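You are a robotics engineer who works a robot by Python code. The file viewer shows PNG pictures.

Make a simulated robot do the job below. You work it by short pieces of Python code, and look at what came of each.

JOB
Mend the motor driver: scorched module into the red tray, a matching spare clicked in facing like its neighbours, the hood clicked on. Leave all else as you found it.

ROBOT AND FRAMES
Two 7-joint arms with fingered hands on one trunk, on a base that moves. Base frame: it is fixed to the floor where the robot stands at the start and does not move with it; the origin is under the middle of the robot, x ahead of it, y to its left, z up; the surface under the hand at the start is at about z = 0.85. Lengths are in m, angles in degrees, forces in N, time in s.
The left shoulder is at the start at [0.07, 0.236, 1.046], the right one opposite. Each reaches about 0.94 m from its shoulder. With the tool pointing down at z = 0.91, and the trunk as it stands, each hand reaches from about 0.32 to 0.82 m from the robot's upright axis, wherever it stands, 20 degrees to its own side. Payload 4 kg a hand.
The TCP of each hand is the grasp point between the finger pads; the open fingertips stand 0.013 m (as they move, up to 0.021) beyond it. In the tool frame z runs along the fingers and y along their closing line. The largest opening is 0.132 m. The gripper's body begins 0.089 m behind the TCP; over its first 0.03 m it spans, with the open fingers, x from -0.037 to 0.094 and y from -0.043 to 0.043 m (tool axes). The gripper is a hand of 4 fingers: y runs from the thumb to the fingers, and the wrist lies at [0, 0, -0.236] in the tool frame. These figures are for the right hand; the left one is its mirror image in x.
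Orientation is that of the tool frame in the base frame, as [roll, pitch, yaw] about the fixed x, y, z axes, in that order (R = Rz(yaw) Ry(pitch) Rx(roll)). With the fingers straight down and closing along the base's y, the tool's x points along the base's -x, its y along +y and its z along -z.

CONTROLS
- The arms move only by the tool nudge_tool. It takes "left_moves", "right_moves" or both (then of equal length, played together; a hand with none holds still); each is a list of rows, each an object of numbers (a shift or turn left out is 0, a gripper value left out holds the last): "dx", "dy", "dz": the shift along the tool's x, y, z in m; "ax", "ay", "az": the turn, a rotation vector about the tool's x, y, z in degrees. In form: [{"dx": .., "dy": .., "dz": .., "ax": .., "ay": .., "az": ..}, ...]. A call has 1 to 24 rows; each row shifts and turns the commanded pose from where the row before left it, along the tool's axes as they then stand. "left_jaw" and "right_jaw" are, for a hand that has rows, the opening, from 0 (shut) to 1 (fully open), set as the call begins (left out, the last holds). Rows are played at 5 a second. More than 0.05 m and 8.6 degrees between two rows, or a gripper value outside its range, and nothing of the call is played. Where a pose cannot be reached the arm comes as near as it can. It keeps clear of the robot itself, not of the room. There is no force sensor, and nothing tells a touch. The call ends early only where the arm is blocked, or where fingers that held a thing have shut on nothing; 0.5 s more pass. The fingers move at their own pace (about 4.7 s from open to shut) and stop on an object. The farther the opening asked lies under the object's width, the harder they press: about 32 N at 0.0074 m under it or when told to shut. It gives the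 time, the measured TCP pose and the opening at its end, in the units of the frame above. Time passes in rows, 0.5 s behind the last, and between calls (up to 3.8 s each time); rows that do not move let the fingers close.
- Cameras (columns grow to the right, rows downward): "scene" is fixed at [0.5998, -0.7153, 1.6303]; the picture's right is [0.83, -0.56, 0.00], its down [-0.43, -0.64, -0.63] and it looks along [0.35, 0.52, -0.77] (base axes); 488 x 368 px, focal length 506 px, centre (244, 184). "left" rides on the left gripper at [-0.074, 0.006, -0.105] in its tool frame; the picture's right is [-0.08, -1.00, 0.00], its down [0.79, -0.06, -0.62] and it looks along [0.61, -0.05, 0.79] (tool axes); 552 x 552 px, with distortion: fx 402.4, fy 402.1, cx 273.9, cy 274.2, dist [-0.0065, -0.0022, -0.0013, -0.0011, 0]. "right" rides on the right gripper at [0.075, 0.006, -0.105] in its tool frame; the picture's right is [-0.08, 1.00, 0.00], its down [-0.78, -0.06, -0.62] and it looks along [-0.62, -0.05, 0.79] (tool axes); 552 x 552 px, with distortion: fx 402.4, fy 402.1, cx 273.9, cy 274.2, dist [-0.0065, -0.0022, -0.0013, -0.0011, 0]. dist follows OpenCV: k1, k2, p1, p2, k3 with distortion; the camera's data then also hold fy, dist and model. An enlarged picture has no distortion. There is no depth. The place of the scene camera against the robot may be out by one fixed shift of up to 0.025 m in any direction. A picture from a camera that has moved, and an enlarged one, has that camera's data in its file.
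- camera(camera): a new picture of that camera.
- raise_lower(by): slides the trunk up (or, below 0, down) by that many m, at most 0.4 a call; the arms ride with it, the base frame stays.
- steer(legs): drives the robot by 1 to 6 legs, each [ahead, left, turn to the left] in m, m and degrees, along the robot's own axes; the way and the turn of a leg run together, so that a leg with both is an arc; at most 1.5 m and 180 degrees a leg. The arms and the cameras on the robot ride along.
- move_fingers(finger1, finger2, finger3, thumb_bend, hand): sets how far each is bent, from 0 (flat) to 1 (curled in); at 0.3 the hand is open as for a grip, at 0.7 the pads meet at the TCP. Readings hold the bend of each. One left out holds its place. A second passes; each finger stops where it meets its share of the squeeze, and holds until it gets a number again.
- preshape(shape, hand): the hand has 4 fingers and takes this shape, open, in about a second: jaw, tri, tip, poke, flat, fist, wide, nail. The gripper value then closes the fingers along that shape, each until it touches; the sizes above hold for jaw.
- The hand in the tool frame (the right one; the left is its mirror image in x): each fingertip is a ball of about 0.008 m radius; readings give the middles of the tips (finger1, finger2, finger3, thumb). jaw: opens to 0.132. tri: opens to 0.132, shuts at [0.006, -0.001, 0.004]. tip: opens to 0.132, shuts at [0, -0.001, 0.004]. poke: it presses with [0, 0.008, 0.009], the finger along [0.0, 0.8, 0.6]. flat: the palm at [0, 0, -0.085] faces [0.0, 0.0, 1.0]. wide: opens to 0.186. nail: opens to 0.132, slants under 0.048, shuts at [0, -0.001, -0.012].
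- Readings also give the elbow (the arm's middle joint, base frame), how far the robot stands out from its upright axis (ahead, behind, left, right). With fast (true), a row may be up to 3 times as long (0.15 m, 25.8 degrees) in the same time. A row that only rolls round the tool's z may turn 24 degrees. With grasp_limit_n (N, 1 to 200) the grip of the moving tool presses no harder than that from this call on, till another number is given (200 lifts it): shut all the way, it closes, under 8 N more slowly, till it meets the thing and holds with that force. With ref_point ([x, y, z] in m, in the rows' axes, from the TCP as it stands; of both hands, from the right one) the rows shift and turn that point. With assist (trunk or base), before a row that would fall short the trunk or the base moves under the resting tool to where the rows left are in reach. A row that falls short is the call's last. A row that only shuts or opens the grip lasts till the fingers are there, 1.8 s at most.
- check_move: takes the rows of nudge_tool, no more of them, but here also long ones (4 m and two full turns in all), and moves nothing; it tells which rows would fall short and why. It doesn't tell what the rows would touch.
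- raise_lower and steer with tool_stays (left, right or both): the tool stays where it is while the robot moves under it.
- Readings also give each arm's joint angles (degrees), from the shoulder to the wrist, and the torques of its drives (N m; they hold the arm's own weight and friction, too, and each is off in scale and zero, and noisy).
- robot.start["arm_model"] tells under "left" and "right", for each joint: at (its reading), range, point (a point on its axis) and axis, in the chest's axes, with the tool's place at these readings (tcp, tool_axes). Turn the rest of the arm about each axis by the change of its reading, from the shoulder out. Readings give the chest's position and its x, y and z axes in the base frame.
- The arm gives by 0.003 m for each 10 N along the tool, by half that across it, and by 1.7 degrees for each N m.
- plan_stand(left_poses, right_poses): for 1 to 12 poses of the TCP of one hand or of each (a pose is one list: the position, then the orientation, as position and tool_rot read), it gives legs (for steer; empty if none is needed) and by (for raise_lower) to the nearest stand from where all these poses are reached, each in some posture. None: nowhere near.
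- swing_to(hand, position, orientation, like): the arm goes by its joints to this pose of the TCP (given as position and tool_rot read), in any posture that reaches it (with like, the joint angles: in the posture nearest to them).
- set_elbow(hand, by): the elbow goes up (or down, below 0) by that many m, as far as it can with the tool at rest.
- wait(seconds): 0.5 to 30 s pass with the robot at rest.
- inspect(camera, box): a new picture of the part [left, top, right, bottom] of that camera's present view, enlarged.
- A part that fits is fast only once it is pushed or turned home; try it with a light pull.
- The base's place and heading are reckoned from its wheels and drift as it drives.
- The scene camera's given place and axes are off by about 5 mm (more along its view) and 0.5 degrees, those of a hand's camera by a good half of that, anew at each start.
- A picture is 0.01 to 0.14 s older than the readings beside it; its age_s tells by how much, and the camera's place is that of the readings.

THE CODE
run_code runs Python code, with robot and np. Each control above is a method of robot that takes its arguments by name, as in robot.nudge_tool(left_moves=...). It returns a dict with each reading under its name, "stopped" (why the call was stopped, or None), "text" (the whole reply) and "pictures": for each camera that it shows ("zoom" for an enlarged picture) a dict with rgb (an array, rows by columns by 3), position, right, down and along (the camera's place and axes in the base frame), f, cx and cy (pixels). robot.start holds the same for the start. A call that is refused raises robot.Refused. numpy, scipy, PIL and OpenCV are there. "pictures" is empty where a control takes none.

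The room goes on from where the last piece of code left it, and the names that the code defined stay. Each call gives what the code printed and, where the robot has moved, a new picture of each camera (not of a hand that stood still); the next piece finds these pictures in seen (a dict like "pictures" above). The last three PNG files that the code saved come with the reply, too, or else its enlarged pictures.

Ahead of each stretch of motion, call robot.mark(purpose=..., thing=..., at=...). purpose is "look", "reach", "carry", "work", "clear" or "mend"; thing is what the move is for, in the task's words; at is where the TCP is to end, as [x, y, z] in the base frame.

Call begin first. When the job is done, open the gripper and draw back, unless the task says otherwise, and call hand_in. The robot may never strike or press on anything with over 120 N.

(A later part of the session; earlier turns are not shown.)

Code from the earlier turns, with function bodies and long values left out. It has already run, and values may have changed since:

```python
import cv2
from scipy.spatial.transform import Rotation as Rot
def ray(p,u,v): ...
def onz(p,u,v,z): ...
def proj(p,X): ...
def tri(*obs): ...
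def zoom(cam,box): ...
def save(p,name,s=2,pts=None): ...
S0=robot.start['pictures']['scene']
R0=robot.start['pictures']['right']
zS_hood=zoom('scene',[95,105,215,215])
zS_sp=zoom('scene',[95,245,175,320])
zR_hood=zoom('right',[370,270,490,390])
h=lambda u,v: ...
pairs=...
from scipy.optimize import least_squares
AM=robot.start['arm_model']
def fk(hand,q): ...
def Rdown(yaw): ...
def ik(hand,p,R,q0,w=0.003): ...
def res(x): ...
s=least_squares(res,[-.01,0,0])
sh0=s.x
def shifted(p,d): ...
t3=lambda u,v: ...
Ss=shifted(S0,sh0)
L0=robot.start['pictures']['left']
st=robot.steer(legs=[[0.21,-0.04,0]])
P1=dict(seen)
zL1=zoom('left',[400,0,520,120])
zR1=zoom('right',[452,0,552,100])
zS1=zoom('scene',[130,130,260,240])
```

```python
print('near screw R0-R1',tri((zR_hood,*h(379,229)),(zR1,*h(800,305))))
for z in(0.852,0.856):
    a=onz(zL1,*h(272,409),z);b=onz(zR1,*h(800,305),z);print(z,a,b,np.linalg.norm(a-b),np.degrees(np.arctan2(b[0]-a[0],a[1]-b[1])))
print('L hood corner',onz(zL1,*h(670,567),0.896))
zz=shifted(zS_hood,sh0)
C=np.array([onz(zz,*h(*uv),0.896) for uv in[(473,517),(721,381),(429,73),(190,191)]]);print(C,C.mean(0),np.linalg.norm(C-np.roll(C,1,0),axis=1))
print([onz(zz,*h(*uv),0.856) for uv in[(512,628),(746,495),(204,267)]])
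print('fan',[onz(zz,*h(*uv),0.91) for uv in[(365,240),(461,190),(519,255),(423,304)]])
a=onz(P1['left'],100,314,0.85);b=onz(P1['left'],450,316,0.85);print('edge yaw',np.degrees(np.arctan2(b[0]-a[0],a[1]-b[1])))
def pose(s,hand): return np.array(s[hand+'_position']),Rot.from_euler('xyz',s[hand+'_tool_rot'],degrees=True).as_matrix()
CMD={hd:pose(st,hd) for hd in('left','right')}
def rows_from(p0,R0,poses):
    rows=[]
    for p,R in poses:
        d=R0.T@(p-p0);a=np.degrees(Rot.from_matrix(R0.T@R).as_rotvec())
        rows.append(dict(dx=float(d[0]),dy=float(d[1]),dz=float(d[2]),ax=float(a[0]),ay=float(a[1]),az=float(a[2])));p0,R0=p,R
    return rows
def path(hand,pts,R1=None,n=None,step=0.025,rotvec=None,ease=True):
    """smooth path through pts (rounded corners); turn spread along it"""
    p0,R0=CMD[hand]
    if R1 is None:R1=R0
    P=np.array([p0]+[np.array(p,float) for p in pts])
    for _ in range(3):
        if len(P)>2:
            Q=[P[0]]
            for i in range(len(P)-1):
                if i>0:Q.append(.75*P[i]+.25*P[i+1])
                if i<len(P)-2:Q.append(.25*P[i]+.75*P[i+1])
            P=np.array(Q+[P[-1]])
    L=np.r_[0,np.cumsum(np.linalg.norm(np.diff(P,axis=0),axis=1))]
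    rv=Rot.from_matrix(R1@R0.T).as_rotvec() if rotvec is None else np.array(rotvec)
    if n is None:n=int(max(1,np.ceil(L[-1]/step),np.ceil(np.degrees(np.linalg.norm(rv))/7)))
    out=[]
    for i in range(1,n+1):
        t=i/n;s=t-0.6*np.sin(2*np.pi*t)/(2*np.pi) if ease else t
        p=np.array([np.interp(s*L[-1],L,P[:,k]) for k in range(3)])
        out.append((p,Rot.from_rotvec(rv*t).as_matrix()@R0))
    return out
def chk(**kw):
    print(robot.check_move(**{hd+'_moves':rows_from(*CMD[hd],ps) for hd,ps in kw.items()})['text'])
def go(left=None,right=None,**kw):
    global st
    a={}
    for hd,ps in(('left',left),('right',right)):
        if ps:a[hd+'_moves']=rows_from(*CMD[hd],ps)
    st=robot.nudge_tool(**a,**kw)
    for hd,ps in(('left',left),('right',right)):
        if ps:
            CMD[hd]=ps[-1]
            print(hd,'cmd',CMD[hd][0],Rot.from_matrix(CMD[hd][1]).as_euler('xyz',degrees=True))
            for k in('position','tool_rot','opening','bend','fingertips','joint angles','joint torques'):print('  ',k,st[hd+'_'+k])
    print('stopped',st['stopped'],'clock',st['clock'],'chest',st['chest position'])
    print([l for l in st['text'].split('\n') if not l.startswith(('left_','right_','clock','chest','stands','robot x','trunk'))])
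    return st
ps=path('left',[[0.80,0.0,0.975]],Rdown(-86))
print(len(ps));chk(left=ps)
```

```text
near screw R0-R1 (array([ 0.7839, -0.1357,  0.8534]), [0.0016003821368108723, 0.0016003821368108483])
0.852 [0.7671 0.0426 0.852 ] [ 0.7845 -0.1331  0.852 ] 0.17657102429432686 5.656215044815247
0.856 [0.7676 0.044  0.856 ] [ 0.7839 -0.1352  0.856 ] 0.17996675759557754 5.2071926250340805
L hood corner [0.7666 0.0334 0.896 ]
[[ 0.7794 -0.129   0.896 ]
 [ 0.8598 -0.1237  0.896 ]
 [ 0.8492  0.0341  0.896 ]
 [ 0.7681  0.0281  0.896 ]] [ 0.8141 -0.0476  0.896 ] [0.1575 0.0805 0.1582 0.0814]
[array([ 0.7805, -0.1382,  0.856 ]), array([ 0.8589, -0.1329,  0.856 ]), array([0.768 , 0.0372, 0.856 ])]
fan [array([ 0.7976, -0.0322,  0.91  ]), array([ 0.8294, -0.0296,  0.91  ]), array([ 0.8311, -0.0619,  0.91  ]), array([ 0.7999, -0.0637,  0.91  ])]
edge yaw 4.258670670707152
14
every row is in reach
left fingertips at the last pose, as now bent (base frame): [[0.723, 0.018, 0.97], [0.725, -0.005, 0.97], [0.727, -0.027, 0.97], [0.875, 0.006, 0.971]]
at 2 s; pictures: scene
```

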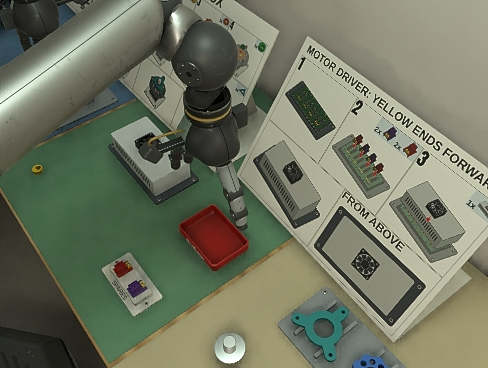

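```python
ps=path('left',[[0.79,0.0,1.01],[0.815,-0.043,0.955]],Rdown(-85.9))
chk(left=ps)
robot.mark(purpose='reach',thing='hood',at=[0.815,-0.043,0.878])
go(left=ps,left_jaw=0.8);
```

```text
every row is in reach
left fingertips at the last pose, as now bent (base frame): [[0.738, -0.025, 0.951], [0.74, -0.047, 0.951], [0.741, -0.07, 0.951], [0.889, -0.037, 0.952]]
left cmd [ 0.815 -0.043  0.955] [180.    0.  -85.9]
   position [0.8139, -0.0422, 0.9573]
   tool_rot [179.7, 0.2, -86.0]
   opening 0.1046
   bend [0.38, 0.38, 0.38, 0.39]
   fingertips [[-0.0229, 0.0617, 0.0056], [-0.0002, 0.0615, 0.0044], [0.0231, 0.0607, 0.0055], [0.0004, -0.0618, 0.0048]]
   joint angles [131.1, -8.7, -130.3, 59.4, -73.4, 57.7, -24.7]
   joint torques [21.75, 4.9, 5.47, -7.88, 0.06, -0.08, -0.16]
stopped None clock 6.3 chest [0.2155, -0.0405, 1.0463]
["left joints allow a turn about the tool's z of: [170.0, -200.0]"]
at 6 s; pictures: scene, left
```

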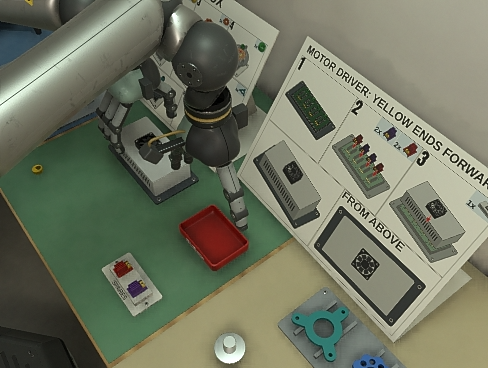

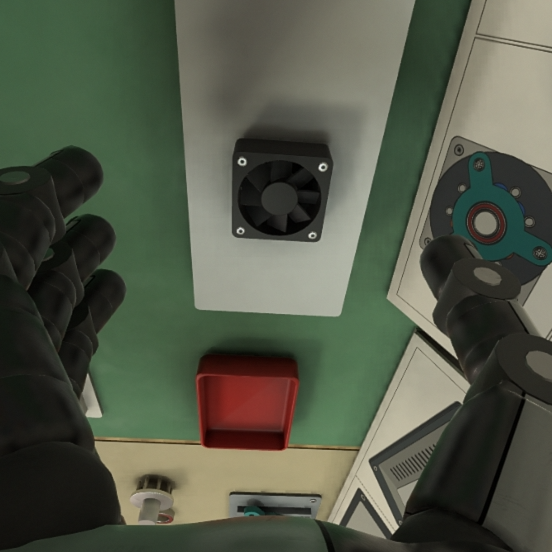

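```python
P2=dict(seen);L2=P2['left']
for z in(0.893,0.896):
    E=np.array([onz(L2,u,v,z) for u,v in[(175,1),(195,309),(341,317),(414,1)]]);print(E)
    print('yaw',np.degrees(np.arctan2(E[1,0]-E[0,0],E[0,1]-E[1,1])),np.degrees(np.arctan2(E[2,0]-E[3,0],E[3,1]-E[2,1])),'w',np.linalg.norm(E[1]-E[2]))
for z in(0.907,0.91):
    F=np.array([onz(L2,u,v,z) for u,v in[(242,161),(323,167),(312.5,235),(240,231)]]);print(F,F.mean(0),np.linalg.norm(F-np.roll(F,1,0),axis=1))
print('board foot',onz(L2,387,296,.85),onz(L2,471,1,.85))
print(tri((zL1,*h(800,567)),(L2,175,1)))
p,R=pose(st,'left');save(L2,'a.png',2,[p+R@np.array(t) for t in st['left_fingertips']])
```

```text
[[ 0.7698  0.015   0.893 ]
 [ 0.781  -0.1319  0.893 ]
 [ 0.8655 -0.1254  0.893 ]
 [ 0.8529  0.0276  0.893 ]]
yaw 4.3632497771485275 4.725119869826071 w 0.08478251172120362
[[ 0.7703  0.0153  0.896 ]
 [ 0.7814 -0.129   0.896 ]
 [ 0.8644 -0.1226  0.896 ]
 [ 0.852   0.0277  0.896 ]]
yaw 4.363249777148488 4.725119869826063 w 0.08328986186695718
[[ 0.7992 -0.0339  0.907 ]
 [ 0.8321 -0.0315  0.907 ]
 [ 0.8346 -0.0641  0.907 ]
 [ 0.8016 -0.067   0.907 ]] [ 0.8169 -0.0491  0.907 ] [0.0331 0.033  0.0327 0.0331]
[[ 0.7993 -0.0327  0.91  ]
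 [ 0.8315 -0.0303  0.91  ]
 [ 0.834  -0.0623  0.91  ]
 [ 0.8016 -0.0651  0.91  ]] [ 0.8166 -0.0476  0.91  ] [0.0325 0.0323 0.0321 0.0325]
board foot [ 0.9081 -0.1402  0.85  ] [0.8903 0.0307 0.85  ]
(array([0.764 , 0.0126, 0.8679]), [0.0008027505861353597, 0.0008027505861355831])
at 6 s; pictures: a.png
```

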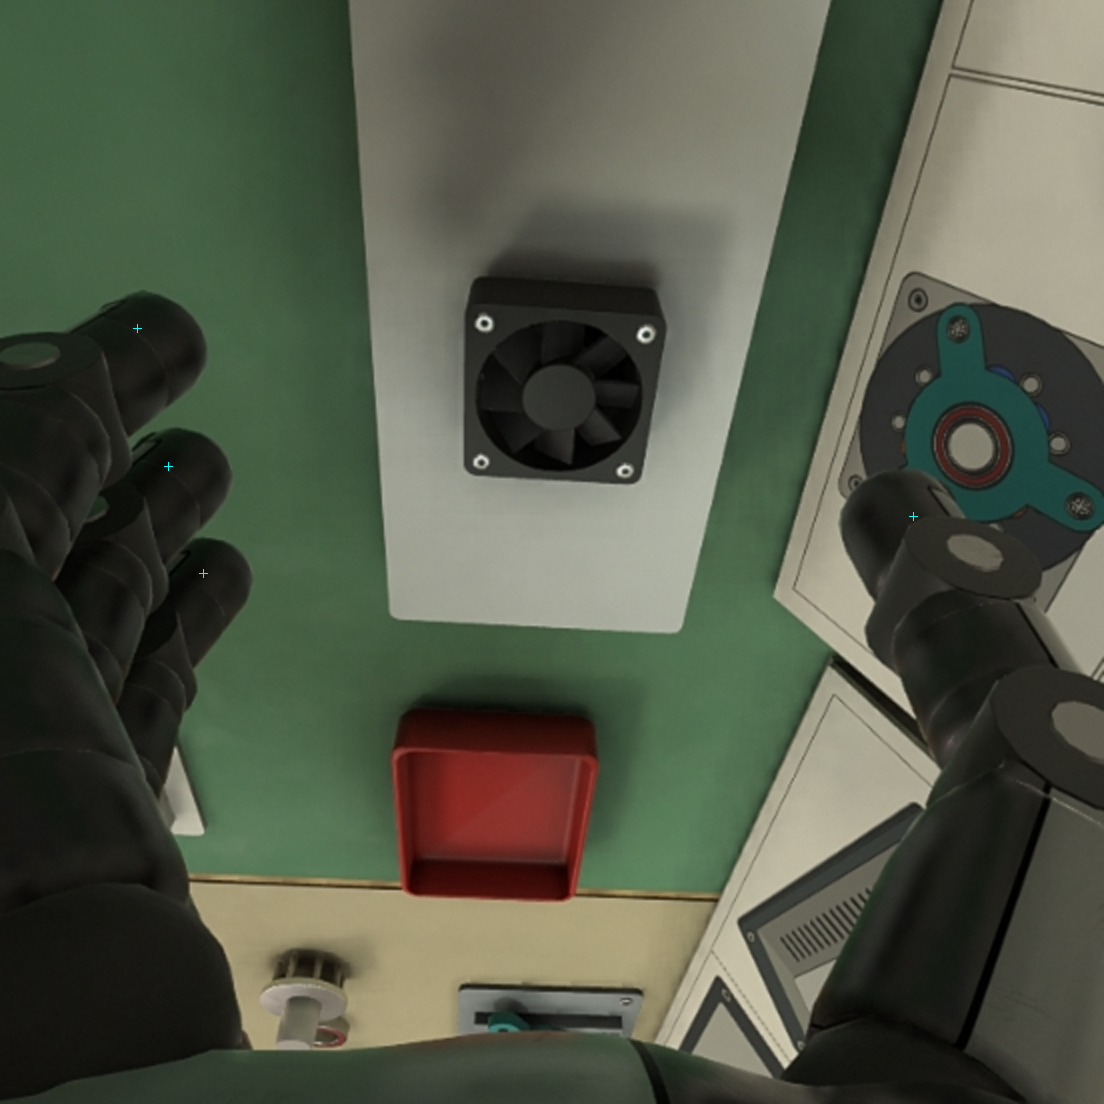

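```python
robot.mark(purpose='reach',thing='hood',at=[0.8162,-0.046,0.882])
ps=path('left',[[0.8162,-0.046,0.92],[0.8162,-0.046,0.882]],Rdown(-85.6),n=6)
go(left=ps)
go(left=[CMD['left']],left_jaw=0.0,grasp_limit_n=30);
```

```text
left cmd [ 0.8162 -0.046   0.882 ] [-180.     0.   -85.6]
   position [0.8149, -0.0452, 0.8829]
   tool_rot [-180.0, 0.0, -85.5]
   opening 0.1046
   bend [0.38, 0.38, 0.38, 0.39]
   fingertips [[-0.0229, 0.0617, 0.0056], [-0.0002, 0.0615, 0.0044], [0.0231, 0.0607, 0.0055], [0.0004, -0.0618, 0.0048]]
   joint angles [123.7, -4.5, -124.9, 66.0, -69.5, 45.3, -17.4]
   joint torques [22.75, 3.4, 6.75, -7.08, 0.19, 0.06, -0.27]
stopped None clock 8.0 chest [0.2157, -0.0405, 1.0462]
["left joints allow a turn about the tool's z of: [180.0, -200.0]"]
left cmd [ 0.8162 -0.046   0.882 ] [-180.     0.   -85.6]
   position [0.8154, -0.045, 0.8828]
   tool_rot [179.9, 0.0, -85.5]
   opening 0.0752
   bend [0.48, 0.48, 0.47, 0.47]
   fingertips [[-0.0233, 0.0449, 0.0051], [0.0001, 0.0448, 0.0055], [0.0232, 0.0444, 0.0044], [0.0002, -0.049, 0.0034]]
   joint angles [123.7, -4.6, -125.0, 65.8, -69.5, 45.5, -17.5]
   joint torques [22.77, 3.18, 7.41, -7.09, -0.18, 0.27, -0.23]
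stopped None clock 10.0 chest [0.2159, -0.0405, 1.0462]
["left joints allow a turn about the tool's z of: [180.0, -200.0]"]
at 10 s; pictures: scene, left
```

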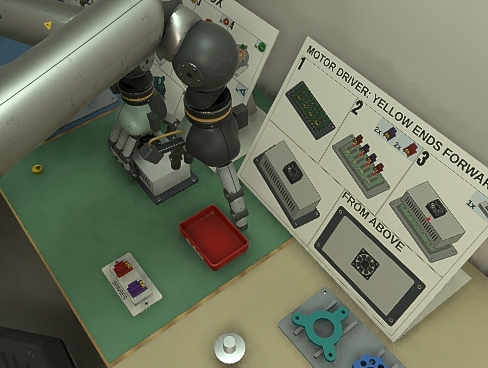

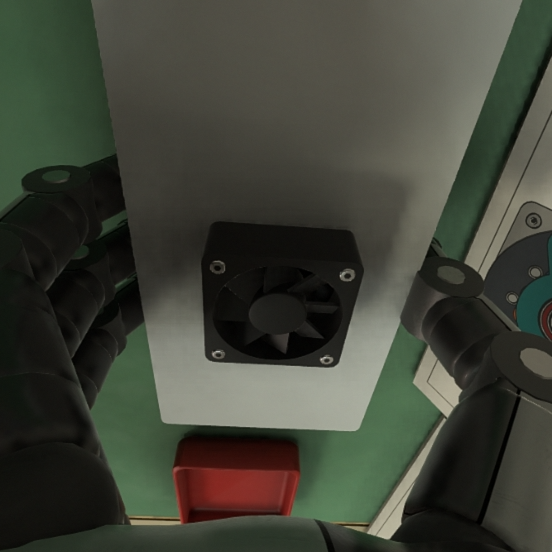

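```python
P3=dict(seen);HOODG=CMD['left'];st_hoodg=st
zL3=zoom('left',[180,210,380,410]);zS3=zoom('scene',[135,155,215,215]);zR3=zoom('right',[452,0,552,100])
robot.mark(purpose='work',thing='hood',at=[0.8162,-0.046,0.94])
p0,R0_=CMD['left']
go(left=[(p0+[0,0,d],R0_) for d in(0.002,0.005,0.009,0.015,0.024,0.036,0.048,0.058)]);
```

```text
left cmd [ 0.8162 -0.046   0.94  ] [-180.     0.   -85.6]
   position [0.8146, -0.0471, 0.9406]
   tool_rot [-180.0, 0.0, -85.5]
   opening 0.0749
   bend [0.48, 0.48, 0.48, 0.47]
   fingertips [[-0.0233, 0.0449, 0.0051], [0.0001, 0.0448, 0.0055], [0.0232, 0.0444, 0.0044], [0.0001, -0.0501, 0.0027]]
   joint angles [129.1, -7.6, -127.7, 60.8, -73.3, 53.9, -22.7]
   joint torques [22.47, 4.64, 5.68, -8.2, 0.21, -0.01, -0.3]
stopped None clock 12.1 chest [0.2156, -0.0406, 1.0462]
["left joints allow a turn about the tool's z of: [170.0, -200.0]"]
at 12 s; pictures: scene, left, 026_zoom.png, 027_zoom.png, 028_zoom.png
```

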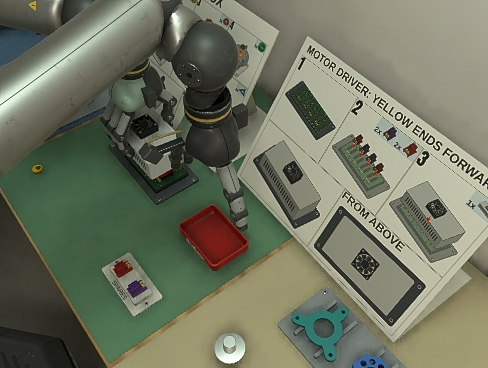

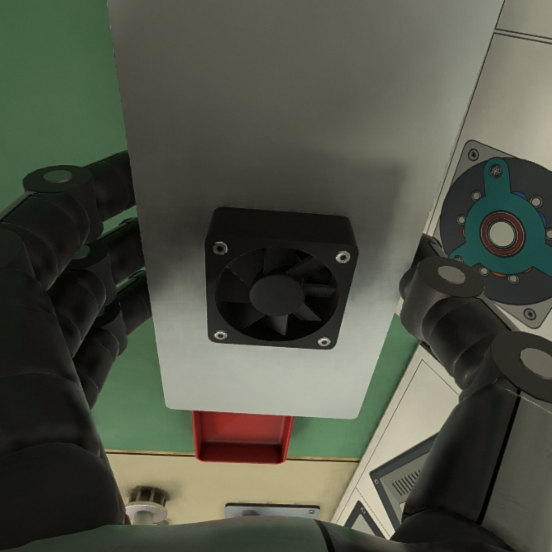

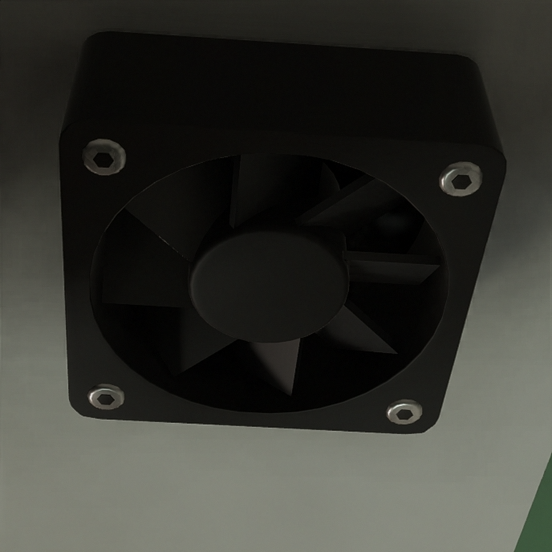

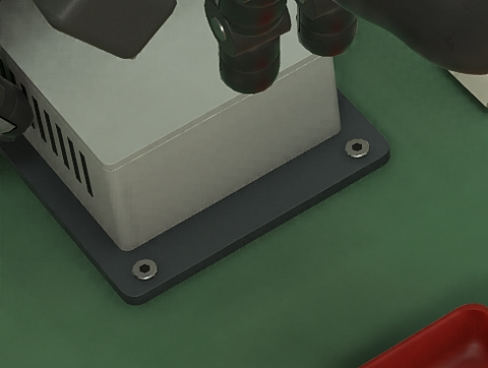

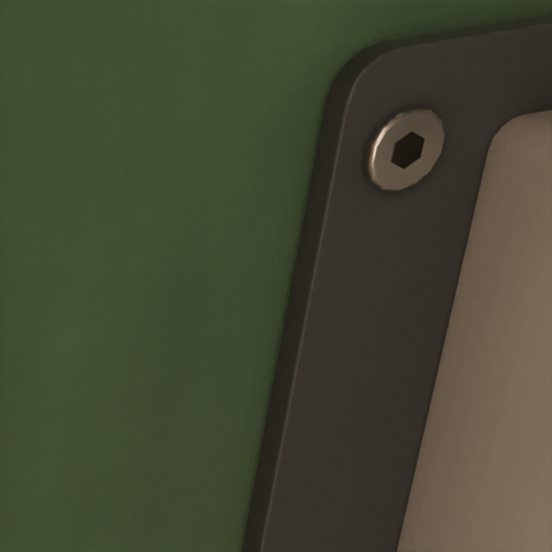

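```python
P4=dict(seen)
zL4=zoom('left',[180,200,380,400]);zS4=zoom('scene',[95,95,215,215])
def blob(p,u,v,r=14,thr=None):
    g=p['rgb'].astype(float).mean(2);u0,v0=int(round(u)),int(round(v))
    w=g[v0-r:v0+r+1,u0-r:u0+r+1];yy,xx=np.mgrid[-r:r+1,-r:r+1]
    c=np.median(w[r-1:r+2,r-1:r+2]);hi=np.percentile(w,75);t=(c+hi)/2 if thr is None else thr
    n,lab=cv2.connectedComponents((w<t).astype(np.uint8),connectivity=4);m=lab==lab[r,r]
    return u0+xx[m].mean(),v0+yy[m].mean(),int(m.sum())
f3=[blob(zL3,*uv) for uv in[(103,159),(460,181),(404,413),(105,399)]];print(f3)
save(zL4,'a.png');save(zS4,'b.png')
```

```text
[(np.float64(102.82426778242677), np.float64(159.43514644351464), 239), (np.float64(461.05381165919283), np.float64(181.4170403587444), 223), (np.float64(404.0458015267176), np.float64(414.2519083969466), 131), (np.float64(105.48591549295774), np.float64(399.0422535211268), 142)]
at 12 s; pictures: a.png, b.png
```

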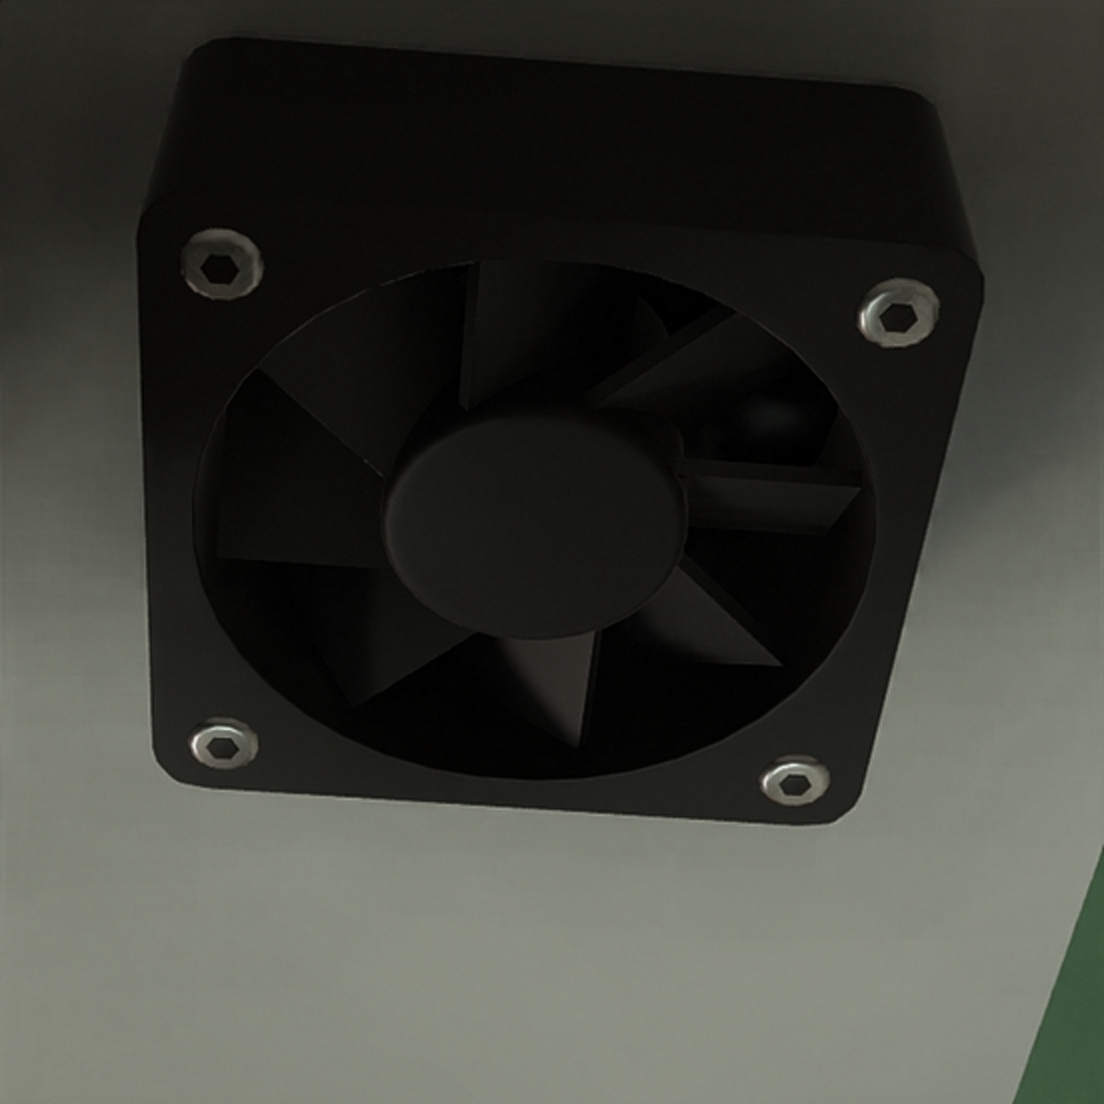

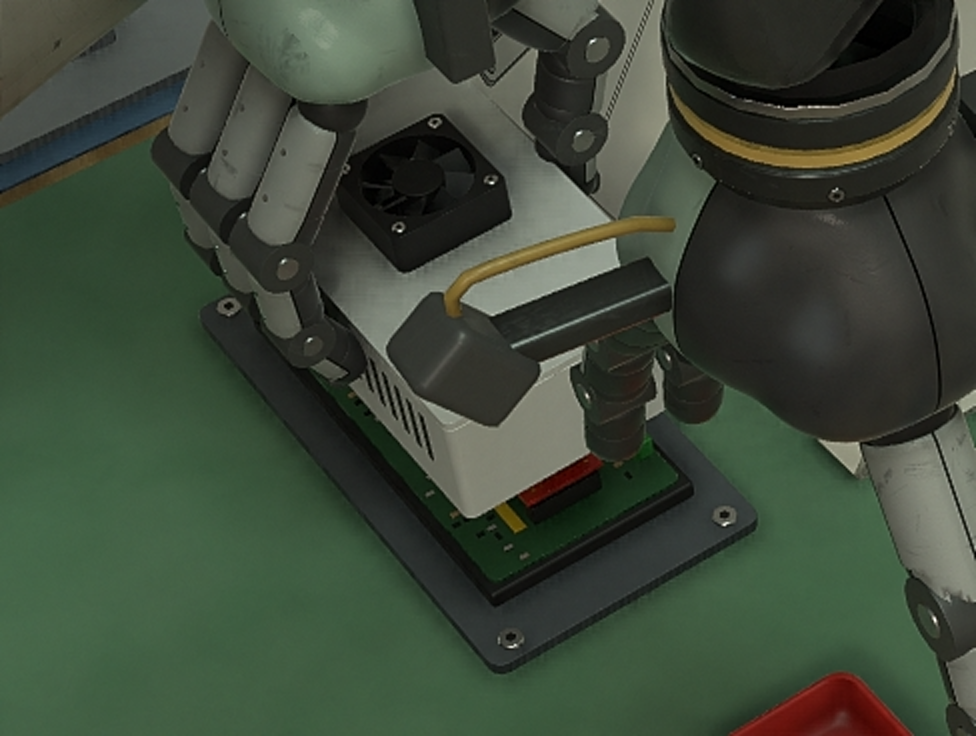

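```python
print({a:b for a,b in zS4.items() if a!='rgb'})
def pnp(p,obj,uv,x0):
    def f(x):
        R=Rot.from_rotvec(x[3:]).as_matrix()
        return np.concatenate([proj(p,x[:3]+R@np.array(o))-np.array(w[:2]) for o,w in zip(obj,uv)])
    s=least_squares(f,x0,x_scale=[1e-3]*3+[1e-2]*3)
    return s.x[:3],Rot.from_rotvec(s.x[3:]).as_matrix(),np.abs(s.fun).max()
FAN=[[-.016,.016,0],[.016,.016,0],[.016,-.016,0],[-.016,-.016,0]]
def camR(p): return np.array([p['right'],p['down'],p['along']]).T
eul=lambda R:Rot.from_matrix(R).as_euler('xyz',degrees=True)
f4=[blob(zL4,*h(*uv)) for uv in[(220,268),(898,317),(795,783),(223,746)]];print(f4)
def ascam(p,q):
    p=dict(p)
    for k in('position','right','down','along'):p[k]=q[k]
    return p
t3_,R3_,e=pnp(zL3,FAN,f3,[.816,-.047,.91,0,0,.07]);print(t3_,eul(R3_),e)
t4_,R4_,e=pnp(ascam(zL4,zL3),FAN,f4,[.816,-.047,.91,0,0,.07]);print(t4_,eul(R4_),e,t4_-t3_)
```

```text
{'position': array([ 0.5998, -0.7153,  1.6303]), 'right': array([ 0.8293, -0.5589,  0.    ]), 'down': array([-0.4327, -0.642 , -0.6329]), 'along': array([ 0.3537,  0.5249, -0.7742]), 'f': 1550.3, 'cx': 516.9, 'cy': 272.9, 'age_s': 0.051}
[(np.float64(109.33636363636364), np.float64(134.17727272727274), 220), (np.float64(448.7889908256881), np.float64(158.5137614678899), 218), (np.float64(396.9922480620155), np.float64(392.1162790697674), 129), (np.float64(111.16058394160584), np.float64(373.8540145985401), 137)]
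[ 0.8156 -0.0479  0.9095] [0.0429 0.1328 4.4142] 0.14198643748943596
[ 0.8153 -0.0475  0.9023] [-0.6856 -0.8248  4.5423] 0.2129358181666987 [-0.0002  0.0004 -0.0072]
at 12 s; pictures: none, as the robot has not moved
```

```python
robot.mark(purpose='carry',thing='hood',at=[0.67,0.165,0.985])
ps=path('left',[[0.80,-0.035,0.975],[0.70,0.06,0.985],[0.67,0.165,0.985]],step=0.028)
go(left=ps)
P5=dict(st['pictures'])
zS5=zoom('scene',[105,125,205,205]);save(zS5,'a.png')
```

```text
left cmd [0.67  0.165 0.985] [-180.     0.   -85.6]
   position [0.6698, 0.1654, 0.984]
   tool_rot [-180.0, -0.1, -85.5]
   opening 0.0749
   bend [0.48, 0.48, 0.48, 0.47]
   fingertips [[-0.0233, 0.0449, 0.0051], [0.0001, 0.0448, 0.0055], [0.0232, 0.0444, 0.0044], [0.0001, -0.0501, 0.0027]]
   joint angles [152.5, 32.5, -128.6, 111.7, -73.1, 46.5, -17.5]
   joint torques [15.3, -3.47, 9.41, -7.27, 0.23, -0.06, -0.22]
stopped None clock 15.1 chest [0.214, -0.0385, 1.0463]
["left joints allow a turn about the tool's z of: [160.0, -190.0]"]
at 15 s; pictures: scene, left, a.png
```

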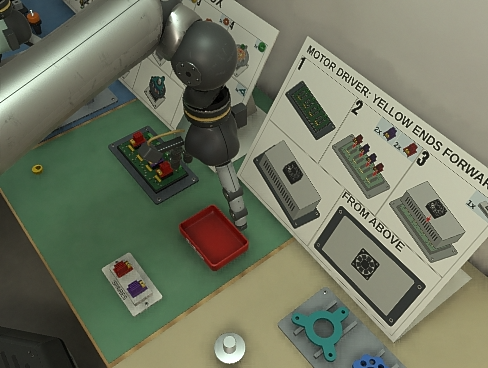

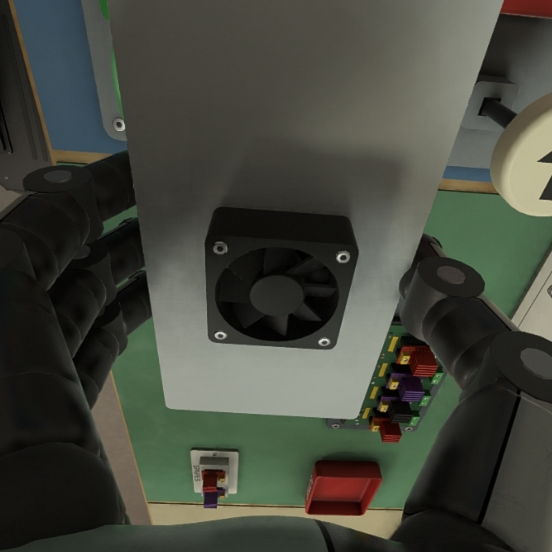

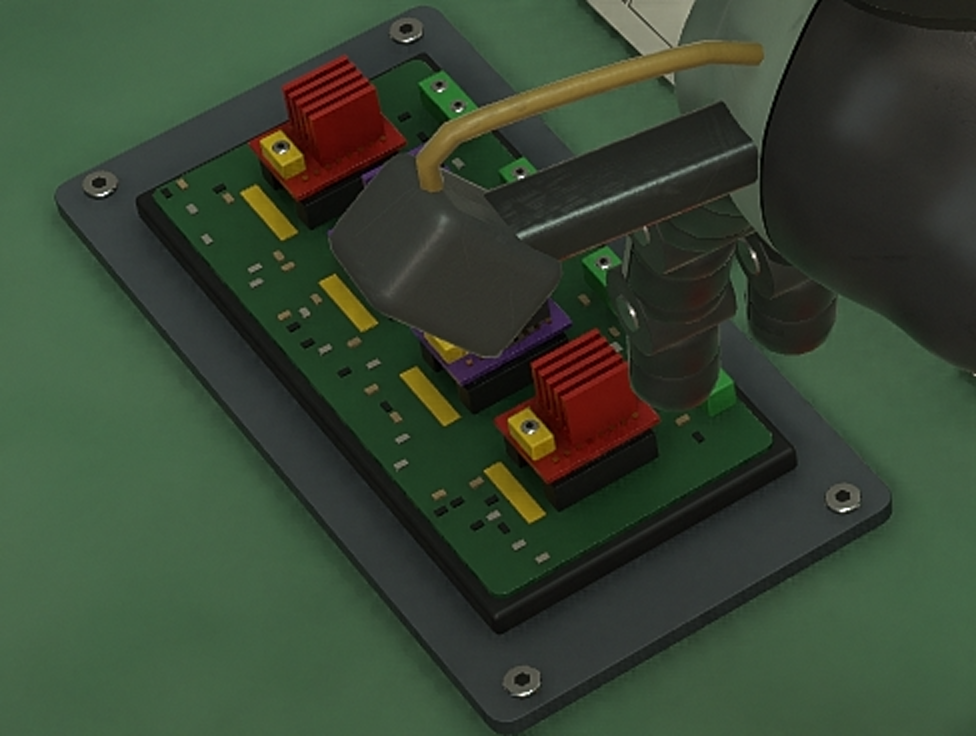

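```python
zL5=zoom('left',[320,325,450,455]);zL5s=zoom('left',[170,430,262,522])
save(zL5,'a.png');save(zL5s,'b.png')
```

```text
at 15 s; pictures: a.png, b.png
```

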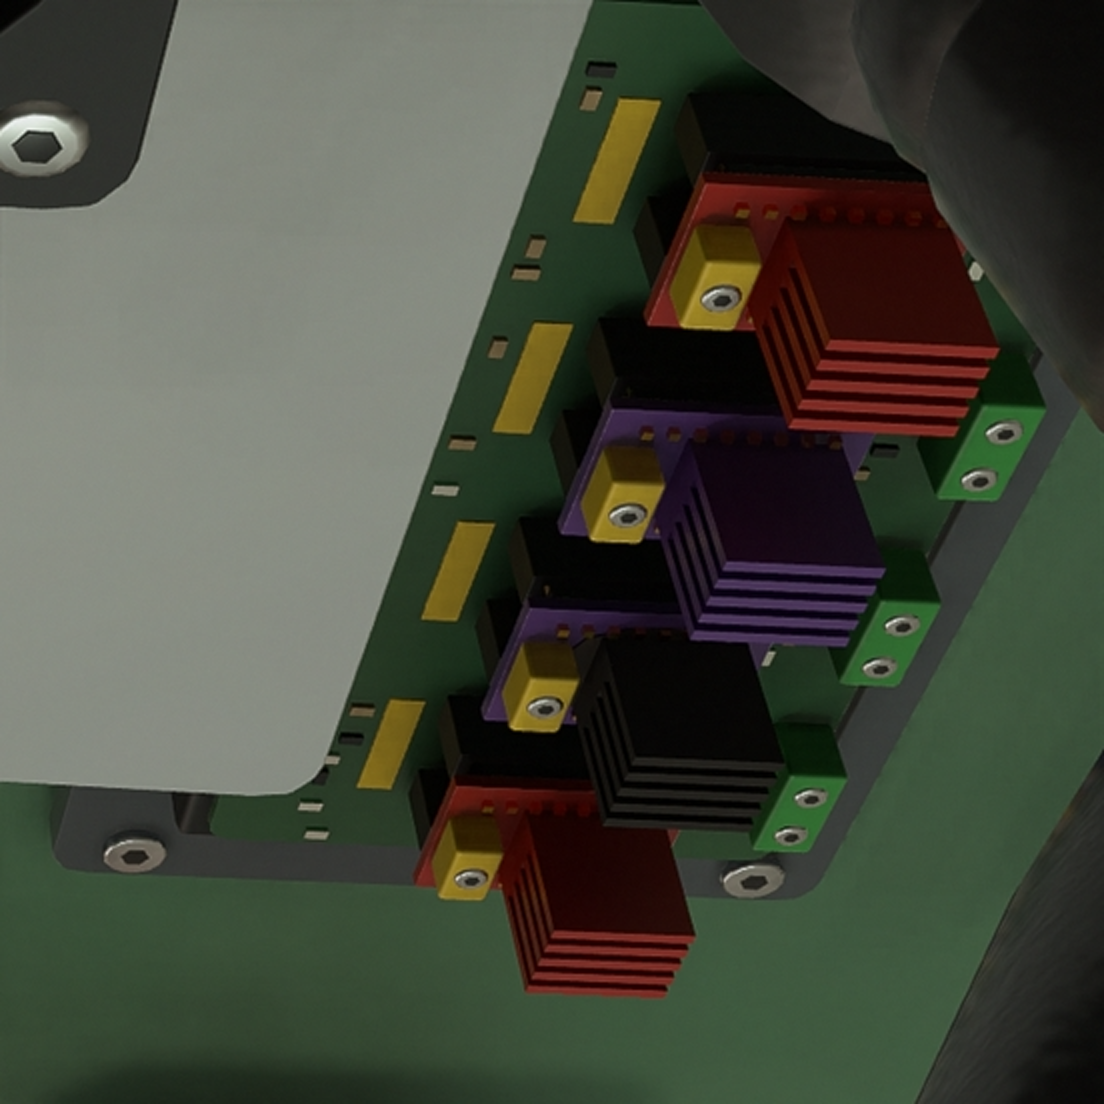

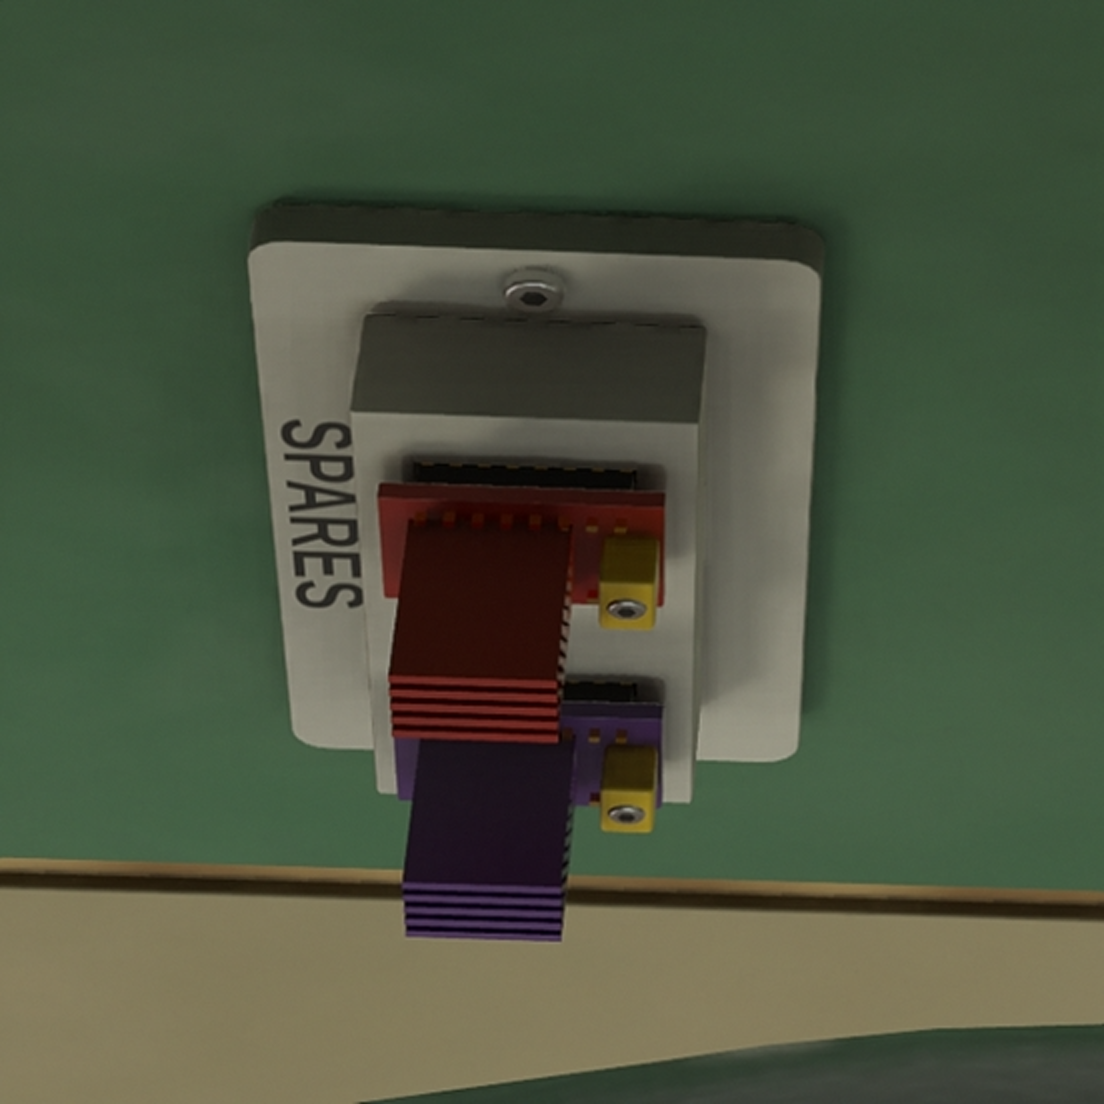

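```python
pr={
'scr near':((zS5,*h(521,680)),(zL5,*h(134,856))),
'scr far':((zS5,*h(843,497)),(zL5,*h(753,881))),
'pot1':((zS5,*h(280,147)),(zL5,*h(721,300))),
'pot4':((zS5,*h(530,426)),(zL5,*h(471,880))),
'term1a':((zS5,*h(439,87)),(zL5,*h(1004,433))),
'term1b':((zS5,*h(458,107)),(zL5,*h(980,481))),
'term3a':((zS5,*h(603,262)),(zL5,*h(811,798))),
'sp screw':((zS_sp,*h(309,167)),(zL5s,*h(533,298))),
'sp redpot':((zS_sp,*h(421,186)),(zL5s,*h(627,610))),
'sp purpot':((zS_sp,*h(560,377)),(zL5s,*h(626,815))),
}
hs={
'hs4 top -x+y':((zS5,*h(531,358)),(zL5,*h(554,934))),
'hs4 top +x+y':((zS5,*h(597,328)),(zL5,*h(695,936))),
'hs4 top -x-y':((zS5,*h(562,396)),(zL5,*h(527,994))),
'hs1 top -x+y':((zS5,*h(283,82)),(zL5,*h(831,342))),
'hs1 top +x+y':((zS5,*h(347,55)),(zL5,*h(998,347))),
'hs1 top +x-y':((zS5,*h(376,88)),(zL5,*h(954,436))),
'hs1 top -x-y':((zS5,*h(310,117)),(zL5,*h(790,431))),
'pcb4 -x-y':((zS5,*h(546,482)),(zL5,*h(418,886))),
'pcb4 -x+y':((zS5,*h(494,420)),(zL5,*h(457,787))),
'pcb3 -x-y':((zS5,*h(460,385)),(zL5,*h(484,719))),
'sp hs -x+y':((zS_sp,*h(418,393)),(zL5s,*h(403,883))),
'sp hs +x+y':((zS_sp,*h(500,341)),(zL5s,*h(562,887))),
}
def adj(p,x):
    p=dict(p);R=Rot.from_rotvec(x[3:6]).as_matrix();p['position']=p['position']+x[:3]
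    for k in('right','down','along'):p[k]=R@p[k]
    return p
def res(x):
    out=[]
    for k,(a,b) in pr.items():
        X,e=tri((adj(a[0],x),a[1],a[2]),b);o,d=ray(adj(a[0],x),a[1],a[2]);out+=list(((X-o)-d*((X-o)@d))/2e-4)
    # fan screws, seen seated by the left camera
    for o_,uv in zip(FAN,[(365,240),(461,190),(519,255),(423,304)]):
        X=t3_+R3_@o_;o,d=ray(adj(zS_hood,x),*h(*uv));out+=list(((X-o)-d*((X-o)@d))/1.5e-3)
    return np.r_[out,x[:3]/0.02,x[3:]/0.009]
s=least_squares(res,np.zeros(6));xs=s.x;print(xs,s.cost)
PT={}
for k,(a,b) in {**pr,**hs}.items():
    X,e=tri((adj(a[0],xs),a[1],a[2]),b);PT[k]=X;print(k,X,round(e[0],5))
Rz=lambda a:Rot.from_euler('z',a,degrees=True).as_matrix()
for k in PT:print(k,1000*Rz(-4.4)@(PT[k]-PT['pot4']))
```

```text
[-0.0132  0.0377 -0.0156 -0.0313 -0.0074 -0.0027] 73.04144899356596
scr near [ 0.7825 -0.138   0.8548] 0.00042
scr far [ 0.8615 -0.132   0.8543] 0.0008
pot1 [0.8018 0.0006 0.8765] 0.00112
pot4 [ 0.8087 -0.0987  0.8785] 0.00071
term1a [ 0.8346 -0.0084  0.8822] 0.00083
term1b [ 0.8352 -0.0159  0.8823] 0.00081
term3a [ 0.8396 -0.0718  0.8824] 0.001
sp screw [ 0.6599 -0.2172  0.8555] 0.00034
sp redpot [ 0.6724 -0.2415  0.8732] 0.00014
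sp purpot [ 0.6757 -0.2861  0.8735] 7e-05
hs4 top -x+y [ 0.814  -0.0913  0.8889] 0.00043
hs4 top +x+y [ 0.8298 -0.0906  0.888 ] 0.00083
hs4 top -x-y [ 0.8147 -0.1036  0.889 ] 0.00069
hs1 top -x+y [0.8074 0.0078 0.8867] 0.00076
hs1 top +x+y [0.8232 0.0087 0.8859] 0.00118
hs1 top +x-y [ 0.8239 -0.0039  0.8864] 0.00126
hs1 top -x-y [ 0.8078 -0.0048  0.8871] 0.00106
pcb4 -x-y [ 0.8064 -0.1092  0.8732] 0.00106
pcb4 -x+y [ 0.805  -0.089   0.8731] 0.00078
pcb3 -x-y [ 0.804  -0.0763  0.8725] 0.00101
sp hs -x+y [ 0.6541 -0.2813  0.8834] 0.00022
sp hs +x+y [ 0.6696 -0.2801  0.8832] 0.00012
scr near [-29.1442 -37.1135 -23.6872]
scr far [ 50.0691 -37.1942 -24.194 ]
pot1 [ 0.679  99.5706 -1.9716]
pot4 [0. 0. 0.]
term1a [32.6807 88.0673  3.7374]
term1b [32.7649 80.5579  3.7936]
term3a [32.8297 24.4871  3.9145]
sp screw [-157.4912 -106.7471  -22.9714]
sp redpot [-146.8612 -131.926    -5.3005]
sp purpot [-147.0367 -176.6247   -4.9483]
hs4 top -x+y [ 5.815   6.9924 10.4195]
hs4 top +x+y [21.6303  6.5346  9.513 ]
hs4 top -x-y [ 5.5533 -5.2811 10.5382]
hs1 top -x+y [  6.8758 106.2738   8.2339]
hs1 top +x+y [ 22.6677 105.9619   7.382 ]
hs1 top +x-y [22.3642 93.4011  7.9077]
hs1 top -x-y [ 6.3033 93.7461  8.6545]
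pcb4 -x-y [ -3.1342 -10.2928  -5.2955]
pcb4 -x+y [-2.9637  9.9745 -5.4294]
pcb3 -x-y [-3.0442 22.7032 -5.9748]
sp hs -x+y [-168.2058 -170.178     4.8744]
sp hs +x+y [-152.6635 -170.1773    4.707 ]
at 15 s; pictures: none, as the robot has not moved
```

```python
for p,a,b in[(zS_hood,h(512,628),h(746,495)),(zS4,h(510,638),h(724,516)),(zS5,h(521,680),h(843,497)),(zS1,h(245,461),h(478,328)),(zS3,(144.5,269),(357,147.5))]:
    print(proj(S0,onz(p,*a,.85)),proj(S0,onz(p,*b,.85)),p['f'])
print({a:b for a,b in zL5.items() if a!='rgb'});print({a:b for a,b in zL5s.items() if a!='rgb'});print({a:b for a,b in P5['left'].items() if a!='rgb'})
L5=P5['left']
for uv in[(134,856),(753,881),(37,146)]:print(proj(L5,onz(zL5,*h(*uv),.85)))
print(proj(L5,onz(zL5s,*h(533,298),.85)))
pots=[(721,300),(627,516),(545,708),(471,880)]
Q=np.array([onz(zL5,*h(*uv),.8775) for uv in pots]);print(Q,np.linalg.norm(np.diff(Q,axis=0),axis=1))
for x in (np.r_[sh0,0,0,0],xs):
    Q=np.array([onz(adj(zS5,x),*h(*uv),.855) for uv in[(521,680),(843,497),(406,30),(99,183)]]);print(Q,np.linalg.norm(Q-np.roll(Q,1,0),axis=1),np.linalg.norm(Q-np.roll(Q,2,0),axis=1))
    Q=np.array([onz(adj(zS5,x),*h(*uv),.8775) for uv in[(280,147),(530,426)]]);print(Q,np.linalg.norm(Q[0]-Q[1]))
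```

```text
[158.4994 198.7613] [193.4744 178.8847] 1691.2
[158.4917 198.9308] [193.3844 179.0411] 1550.3
[158.5099 198.8381] [193.5105 178.9488] 2325.5
[158.5891 198.7912] [193.4146 178.9146] 1691.2
[158.6654 198.9139] [193.5022 178.9978] 3083.8
{'position': array([0.6576, 0.2382, 1.0896]), 'right': array([0.988 , 0.1547, 0.    ]), 'down': array([ 0.1214, -0.7757,  0.6193]), 'along': array([ 0.0958, -0.6119, -0.7852]), 'f': 1693.8, 'cx': -194.0, 'cy': -214.4, 'age_s': 0.036}
{'position': array([0.6576, 0.2382, 1.0896]), 'right': array([0.988 , 0.1547, 0.    ]), 'down': array([ 0.1214, -0.7757,  0.6193]), 'along': array([ 0.0958, -0.6119, -0.7852]), 'f': 2389.1, 'cx': 620.0, 'cy': -928.1, 'age_s': 0.036}
Traceback (most recent call last):
  File "code18", line 4, in <module>
    print({a:b for a,b in zL5.items() if a!='rgb'});print({a:b for a,b in zL5s.items() if a!='rgb'});print({a:b for a,b in P5['left'].items() if a!='rgb'})
                                                                                                                           ~~^^^^^^^^
KeyError: 'left'
at 15 s; pictures: none, as the robot has not moved
```

```python
L5=robot.camera(camera='left')['pictures']['left'];print({a:b for a,b in L5.items() if a!='rgb'})
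for uv in[(134,856),(753,881),(37,146)]:print(proj(L5,onz(zL5,*h(*uv),.85)))
print(proj(L5,onz(zL5s,*h(533,298),.85)))
pots=[(721,300),(627,516),(545,708),(471,880)]
Q=np.array([onz(zL5,*h(*uv),.8775) for uv in pots]);print(Q,np.linalg.norm(np.diff(Q,axis=0),axis=1))
for x in (np.r_[sh0,0,0,0],xs):
    Q=np.array([onz(adj(zS5,x),*h(*uv),.855) for uv in[(521,680),(843,497),(406,30),(99,183)]]);print(Q,np.linalg.norm(Q-np.roll(Q,1,0),axis=1),np.linalg.norm(Q-np.roll(Q,2,0),axis=1))
    Q=np.array([onz(adj(zS5,x),*h(*uv),.8775) for uv in[(280,147),(530,426)]]);print(Q,np.linalg.norm(Q[0]-Q[1]))
for s_,p,hd in[(robot.start,L0,'left'),(st_hoodg,zL3,'left'),(st,L5,'left'),(robot.start,R0,'right'),(st,zR3,'right')]:
    pp,R=pose(s_,hd);print(hd,R.T@(p['position']-pp),eul(R.T@camR(p)))
print([ (zR1['position']),zR3['position']])
```

```text
{'position': array([0.6576, 0.2382, 1.0896]), 'right': array([0.988 , 0.1547, 0.    ]), 'down': array([ 0.1214, -0.7757,  0.6193]), 'along': array([ 0.0958, -0.6119, -0.7852]), 'f': 402.4, 'cx': 273.9, 'cy': 274.2, 'fy': 402.1, 'dist': array([-0.0065, -0.0022, -0.0013, -0.0011,  0.    ]), 'model': 'radial', 'age_s': 0.036}
[335.6028 426.1538]
[408.7497 428.884 ]
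[324.2429 342.265 ]
[214.3512 454.8609]
[[ 0.8024  0.0014  0.8775]
 [ 0.8049 -0.0325  0.8775]
 [ 0.8076 -0.0665  0.8775]
 [ 0.8103 -0.1006  0.8775]] [0.034  0.0341 0.0343]
[[ 0.7807 -0.1376  0.855 ]
 [ 0.8592 -0.1323  0.855 ]
 [ 0.8468  0.0432  0.855 ]
 [ 0.7685  0.038   0.855 ]] [0.176  0.0787 0.176  0.0785] [0.1925 0.193  0.1925 0.193 ]
[[ 0.8001  0.0037  0.8775]
 [ 0.8075 -0.0972  0.8775]] 0.10113708246609632
[[ 0.782  -0.1383  0.855 ]
 [ 0.8604 -0.1329  0.855 ]
 [ 0.8466  0.0367  0.855 ]
 [ 0.769   0.0314  0.855 ]] [0.1702 0.0786 0.1702 0.0778] [0.1865 0.188  0.1865 0.188 ]
[[ 0.8004 -0.0009  0.8775]
 [ 0.8083 -0.0983  0.8775]] 0.09768634498012176
left [-0.0735  0.0042 -0.1062] [-38.0693   0.0717 -94.495 ]
left [-0.0731  0.007  -0.1047] [-38.0549   0.0425 -94.411 ]
left [-0.0733  0.0065 -0.1057] [-38.1659   0.0085 -94.3976]
right [ 0.076   0.0059 -0.1042] [-38.1546  -0.0385  94.4054]
right [ 0.0759  0.0049 -0.1049] [-38.0862   0.0568  94.4124]
[array([ 0.7424, -0.2817,  1.1337]), array([ 0.7424, -0.2823,  1.1332])]
at 15 s; pictures: none, as the robot has not moved
```

```python
for k in('term1a','term1b','term3a'):pr.pop(k,None)
s=least_squares(res,np.r_[sh0,0,0,0],x_scale=1e-3);xs=s.x;print(xs,s.cost)
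PT={}
for k,(a,b) in {**pr,**hs}.items():
    X,e=tri((adj(a[0],xs),a[1],a[2]),b);PT[k]=X;print(k,X,round(e[0],5))
for k in PT:print(k,1000*Rz(-4.4)@(PT[k]-PT['pot4']))
print('term',tri((adj(zS5,xs),*h(603,262)),(zL5,*h(902,625))))
```

```text
[-0.0091  0.004  -0.0179 -0.0033 -0.0038  0.0037] 2.661416524445428
scr near [ 0.7833 -0.1394  0.8539] 0.0001
scr far [ 0.8631 -0.1334  0.8536] 2e-05
pot1 [0.8019 0.0022 0.8782] 7e-05
pot4 [ 0.8097 -0.0995  0.8782] 4e-05
sp screw [ 0.6596 -0.2212  0.8535] 5e-05
sp redpot [ 0.6724 -0.2465  0.8709] 1e-05
sp purpot [ 0.6758 -0.2923  0.871 ] 0.0
hs4 top -x+y [ 0.8151 -0.092   0.8887] 0.00033
hs4 top +x+y [ 0.831  -0.0913  0.8878] 5e-05
hs4 top -x-y [ 0.8159 -0.1046  0.8886] 2e-05
hs1 top -x+y [0.8076 0.0094 0.8885] 0.00045
hs1 top +x+y [0.8235 0.0102 0.8876] 0.00019
hs1 top +x-y [ 0.8243 -0.0026  0.8879] 4e-05
hs1 top -x-y [ 0.8081 -0.0034  0.8886] 8e-05
pcb4 -x-y [ 0.8074 -0.1102  0.8727] 0.00047
pcb4 -x+y [ 0.8059 -0.0895  0.8729] 0.00011
pcb3 -x-y [ 0.8047 -0.0765  0.8726] 0.0003
sp hs -x+y [ 0.6539 -0.2876  0.8808] 0.00013
sp hs +x+y [ 0.6696 -0.2864  0.8807] 0.0002
scr near [-29.3992 -37.7915 -24.2384]
scr far [ 50.5623 -37.8616 -24.5393]
pot1 [ -0.0663 102.0126   0.0226]
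pot4 [0. 0. 0.]
sp screw [-159.0122 -109.7927  -24.7309]
sp redpot [-148.1891 -135.9723   -7.2455]
sp purpot [-148.3157 -181.9354   -7.21  ]
hs4 top -x+y [ 5.9079  7.0377 10.5084]
hs4 top +x+y [21.8739  6.5468  9.6313]
hs4 top -x-y [ 5.7114 -5.571  10.4339]
hs1 top -x+y [  6.1886 108.76    10.3065]
hs1 top +x+y [ 22.0939 108.3577   9.4541]
hs1 top +x-y [21.9181 95.5367  9.6838]
hs1 top -x-y [ 5.7331 95.9689 10.4238]
pcb4 -x-y [ -3.1484 -10.4961  -5.4469]
pcb4 -x+y [-3.0863 10.3116 -5.2495]
pcb3 -x-y [-3.2496 23.3792 -5.5717]
sp hs -x+y [-169.7712 -175.6261    2.6427]
sp hs +x+y [-154.0146 -175.5487    2.5066]
term (array([ 0.8478, -0.0583,  0.8683]), [4.092040774454097e-05, 4.092040774462998e-05])
at 15 s; pictures: none, as the robot has not moved
```

```python
def toolcam(p,hand):
    p=dict(p)
    if hand=='right': t=np.array([.0755,.0057,-.1048]);R=Rot.from_euler('xyz',[-38.12,0,94.41],degrees=True).as_matrix()
    else: t=np.array([-.0737,.006,-.1053]);R=Rot.from_euler('xyz',[-38.1,0.04,-94.43],degrees=True).as_matrix()
    p['position']=t;p['right'],p['down'],p['along']=R.T
    return p
def onx(p,u,v,x):
    o,d=ray(p,u,v);return o+d*(x-o[0])/d[0]
for w in(0.010,0.0115):
    print('open',[onx(toolcam(R0,'right'),*uv,w) for uv in[(35,262),(35,335)]])
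    print('open L',[onx(toolcam(L0,'left'),*uv,-w) for uv in[(513,277),(521,355)]])
    print('0.105',[onx(toolcam(L2,'left'),*uv,-w) for uv in[(487,277),(540,367)]],onx(toolcam(L2,'left'),15,178,-w-.023))
    print('hood',[onx(toolcam(L2,'left'),*uv,-w) for uv in[(450,275),(538,362)]],onx(toolcam(L2,'left'),56,176,-w-.023))
z=zoom('right',[0,200,200,400]);save(z,'a.png')
z=zoom('right',[400,110,552,330]);save(z,'b.png')
z=zoom('left',[0,130,170,330]);z['rgb']=np.clip(z['rgb']*2.2,0,255);save(z,'c.png')
```

```text
open [array([ 0.01  , -0.0708, -0.0083]), array([ 0.01  , -0.056 , -0.0389])]
open L [array([-0.01  , -0.0653, -0.0187]), array([-0.01  , -0.0533, -0.0473])]
0.105 [array([-0.01  , -0.0576, -0.0194]), array([-0.01  , -0.056 , -0.0504])] [-0.033   0.0579 -0.0256]
hood [array([-0.01  , -0.0471, -0.0195]), array([-0.01  , -0.0562, -0.0491])] [-0.033   0.0503 -0.0233]
open [array([ 0.0115, -0.069 , -0.0105]), array([ 0.0115, -0.0546, -0.0404])]
open L [array([-0.0115, -0.0637, -0.0207]), array([-0.0115, -0.0519, -0.0486])]
0.105 [array([-0.0115, -0.0561, -0.0214]), array([-0.0115, -0.0545, -0.0517])] [-0.0345  0.0559 -0.0285]
hood [array([-0.0115, -0.0458, -0.0215]), array([-0.0115, -0.0548, -0.0504])] [-0.0345  0.0486 -0.0263]
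at 15 s; pictures: a.png, b.png, c.png
```

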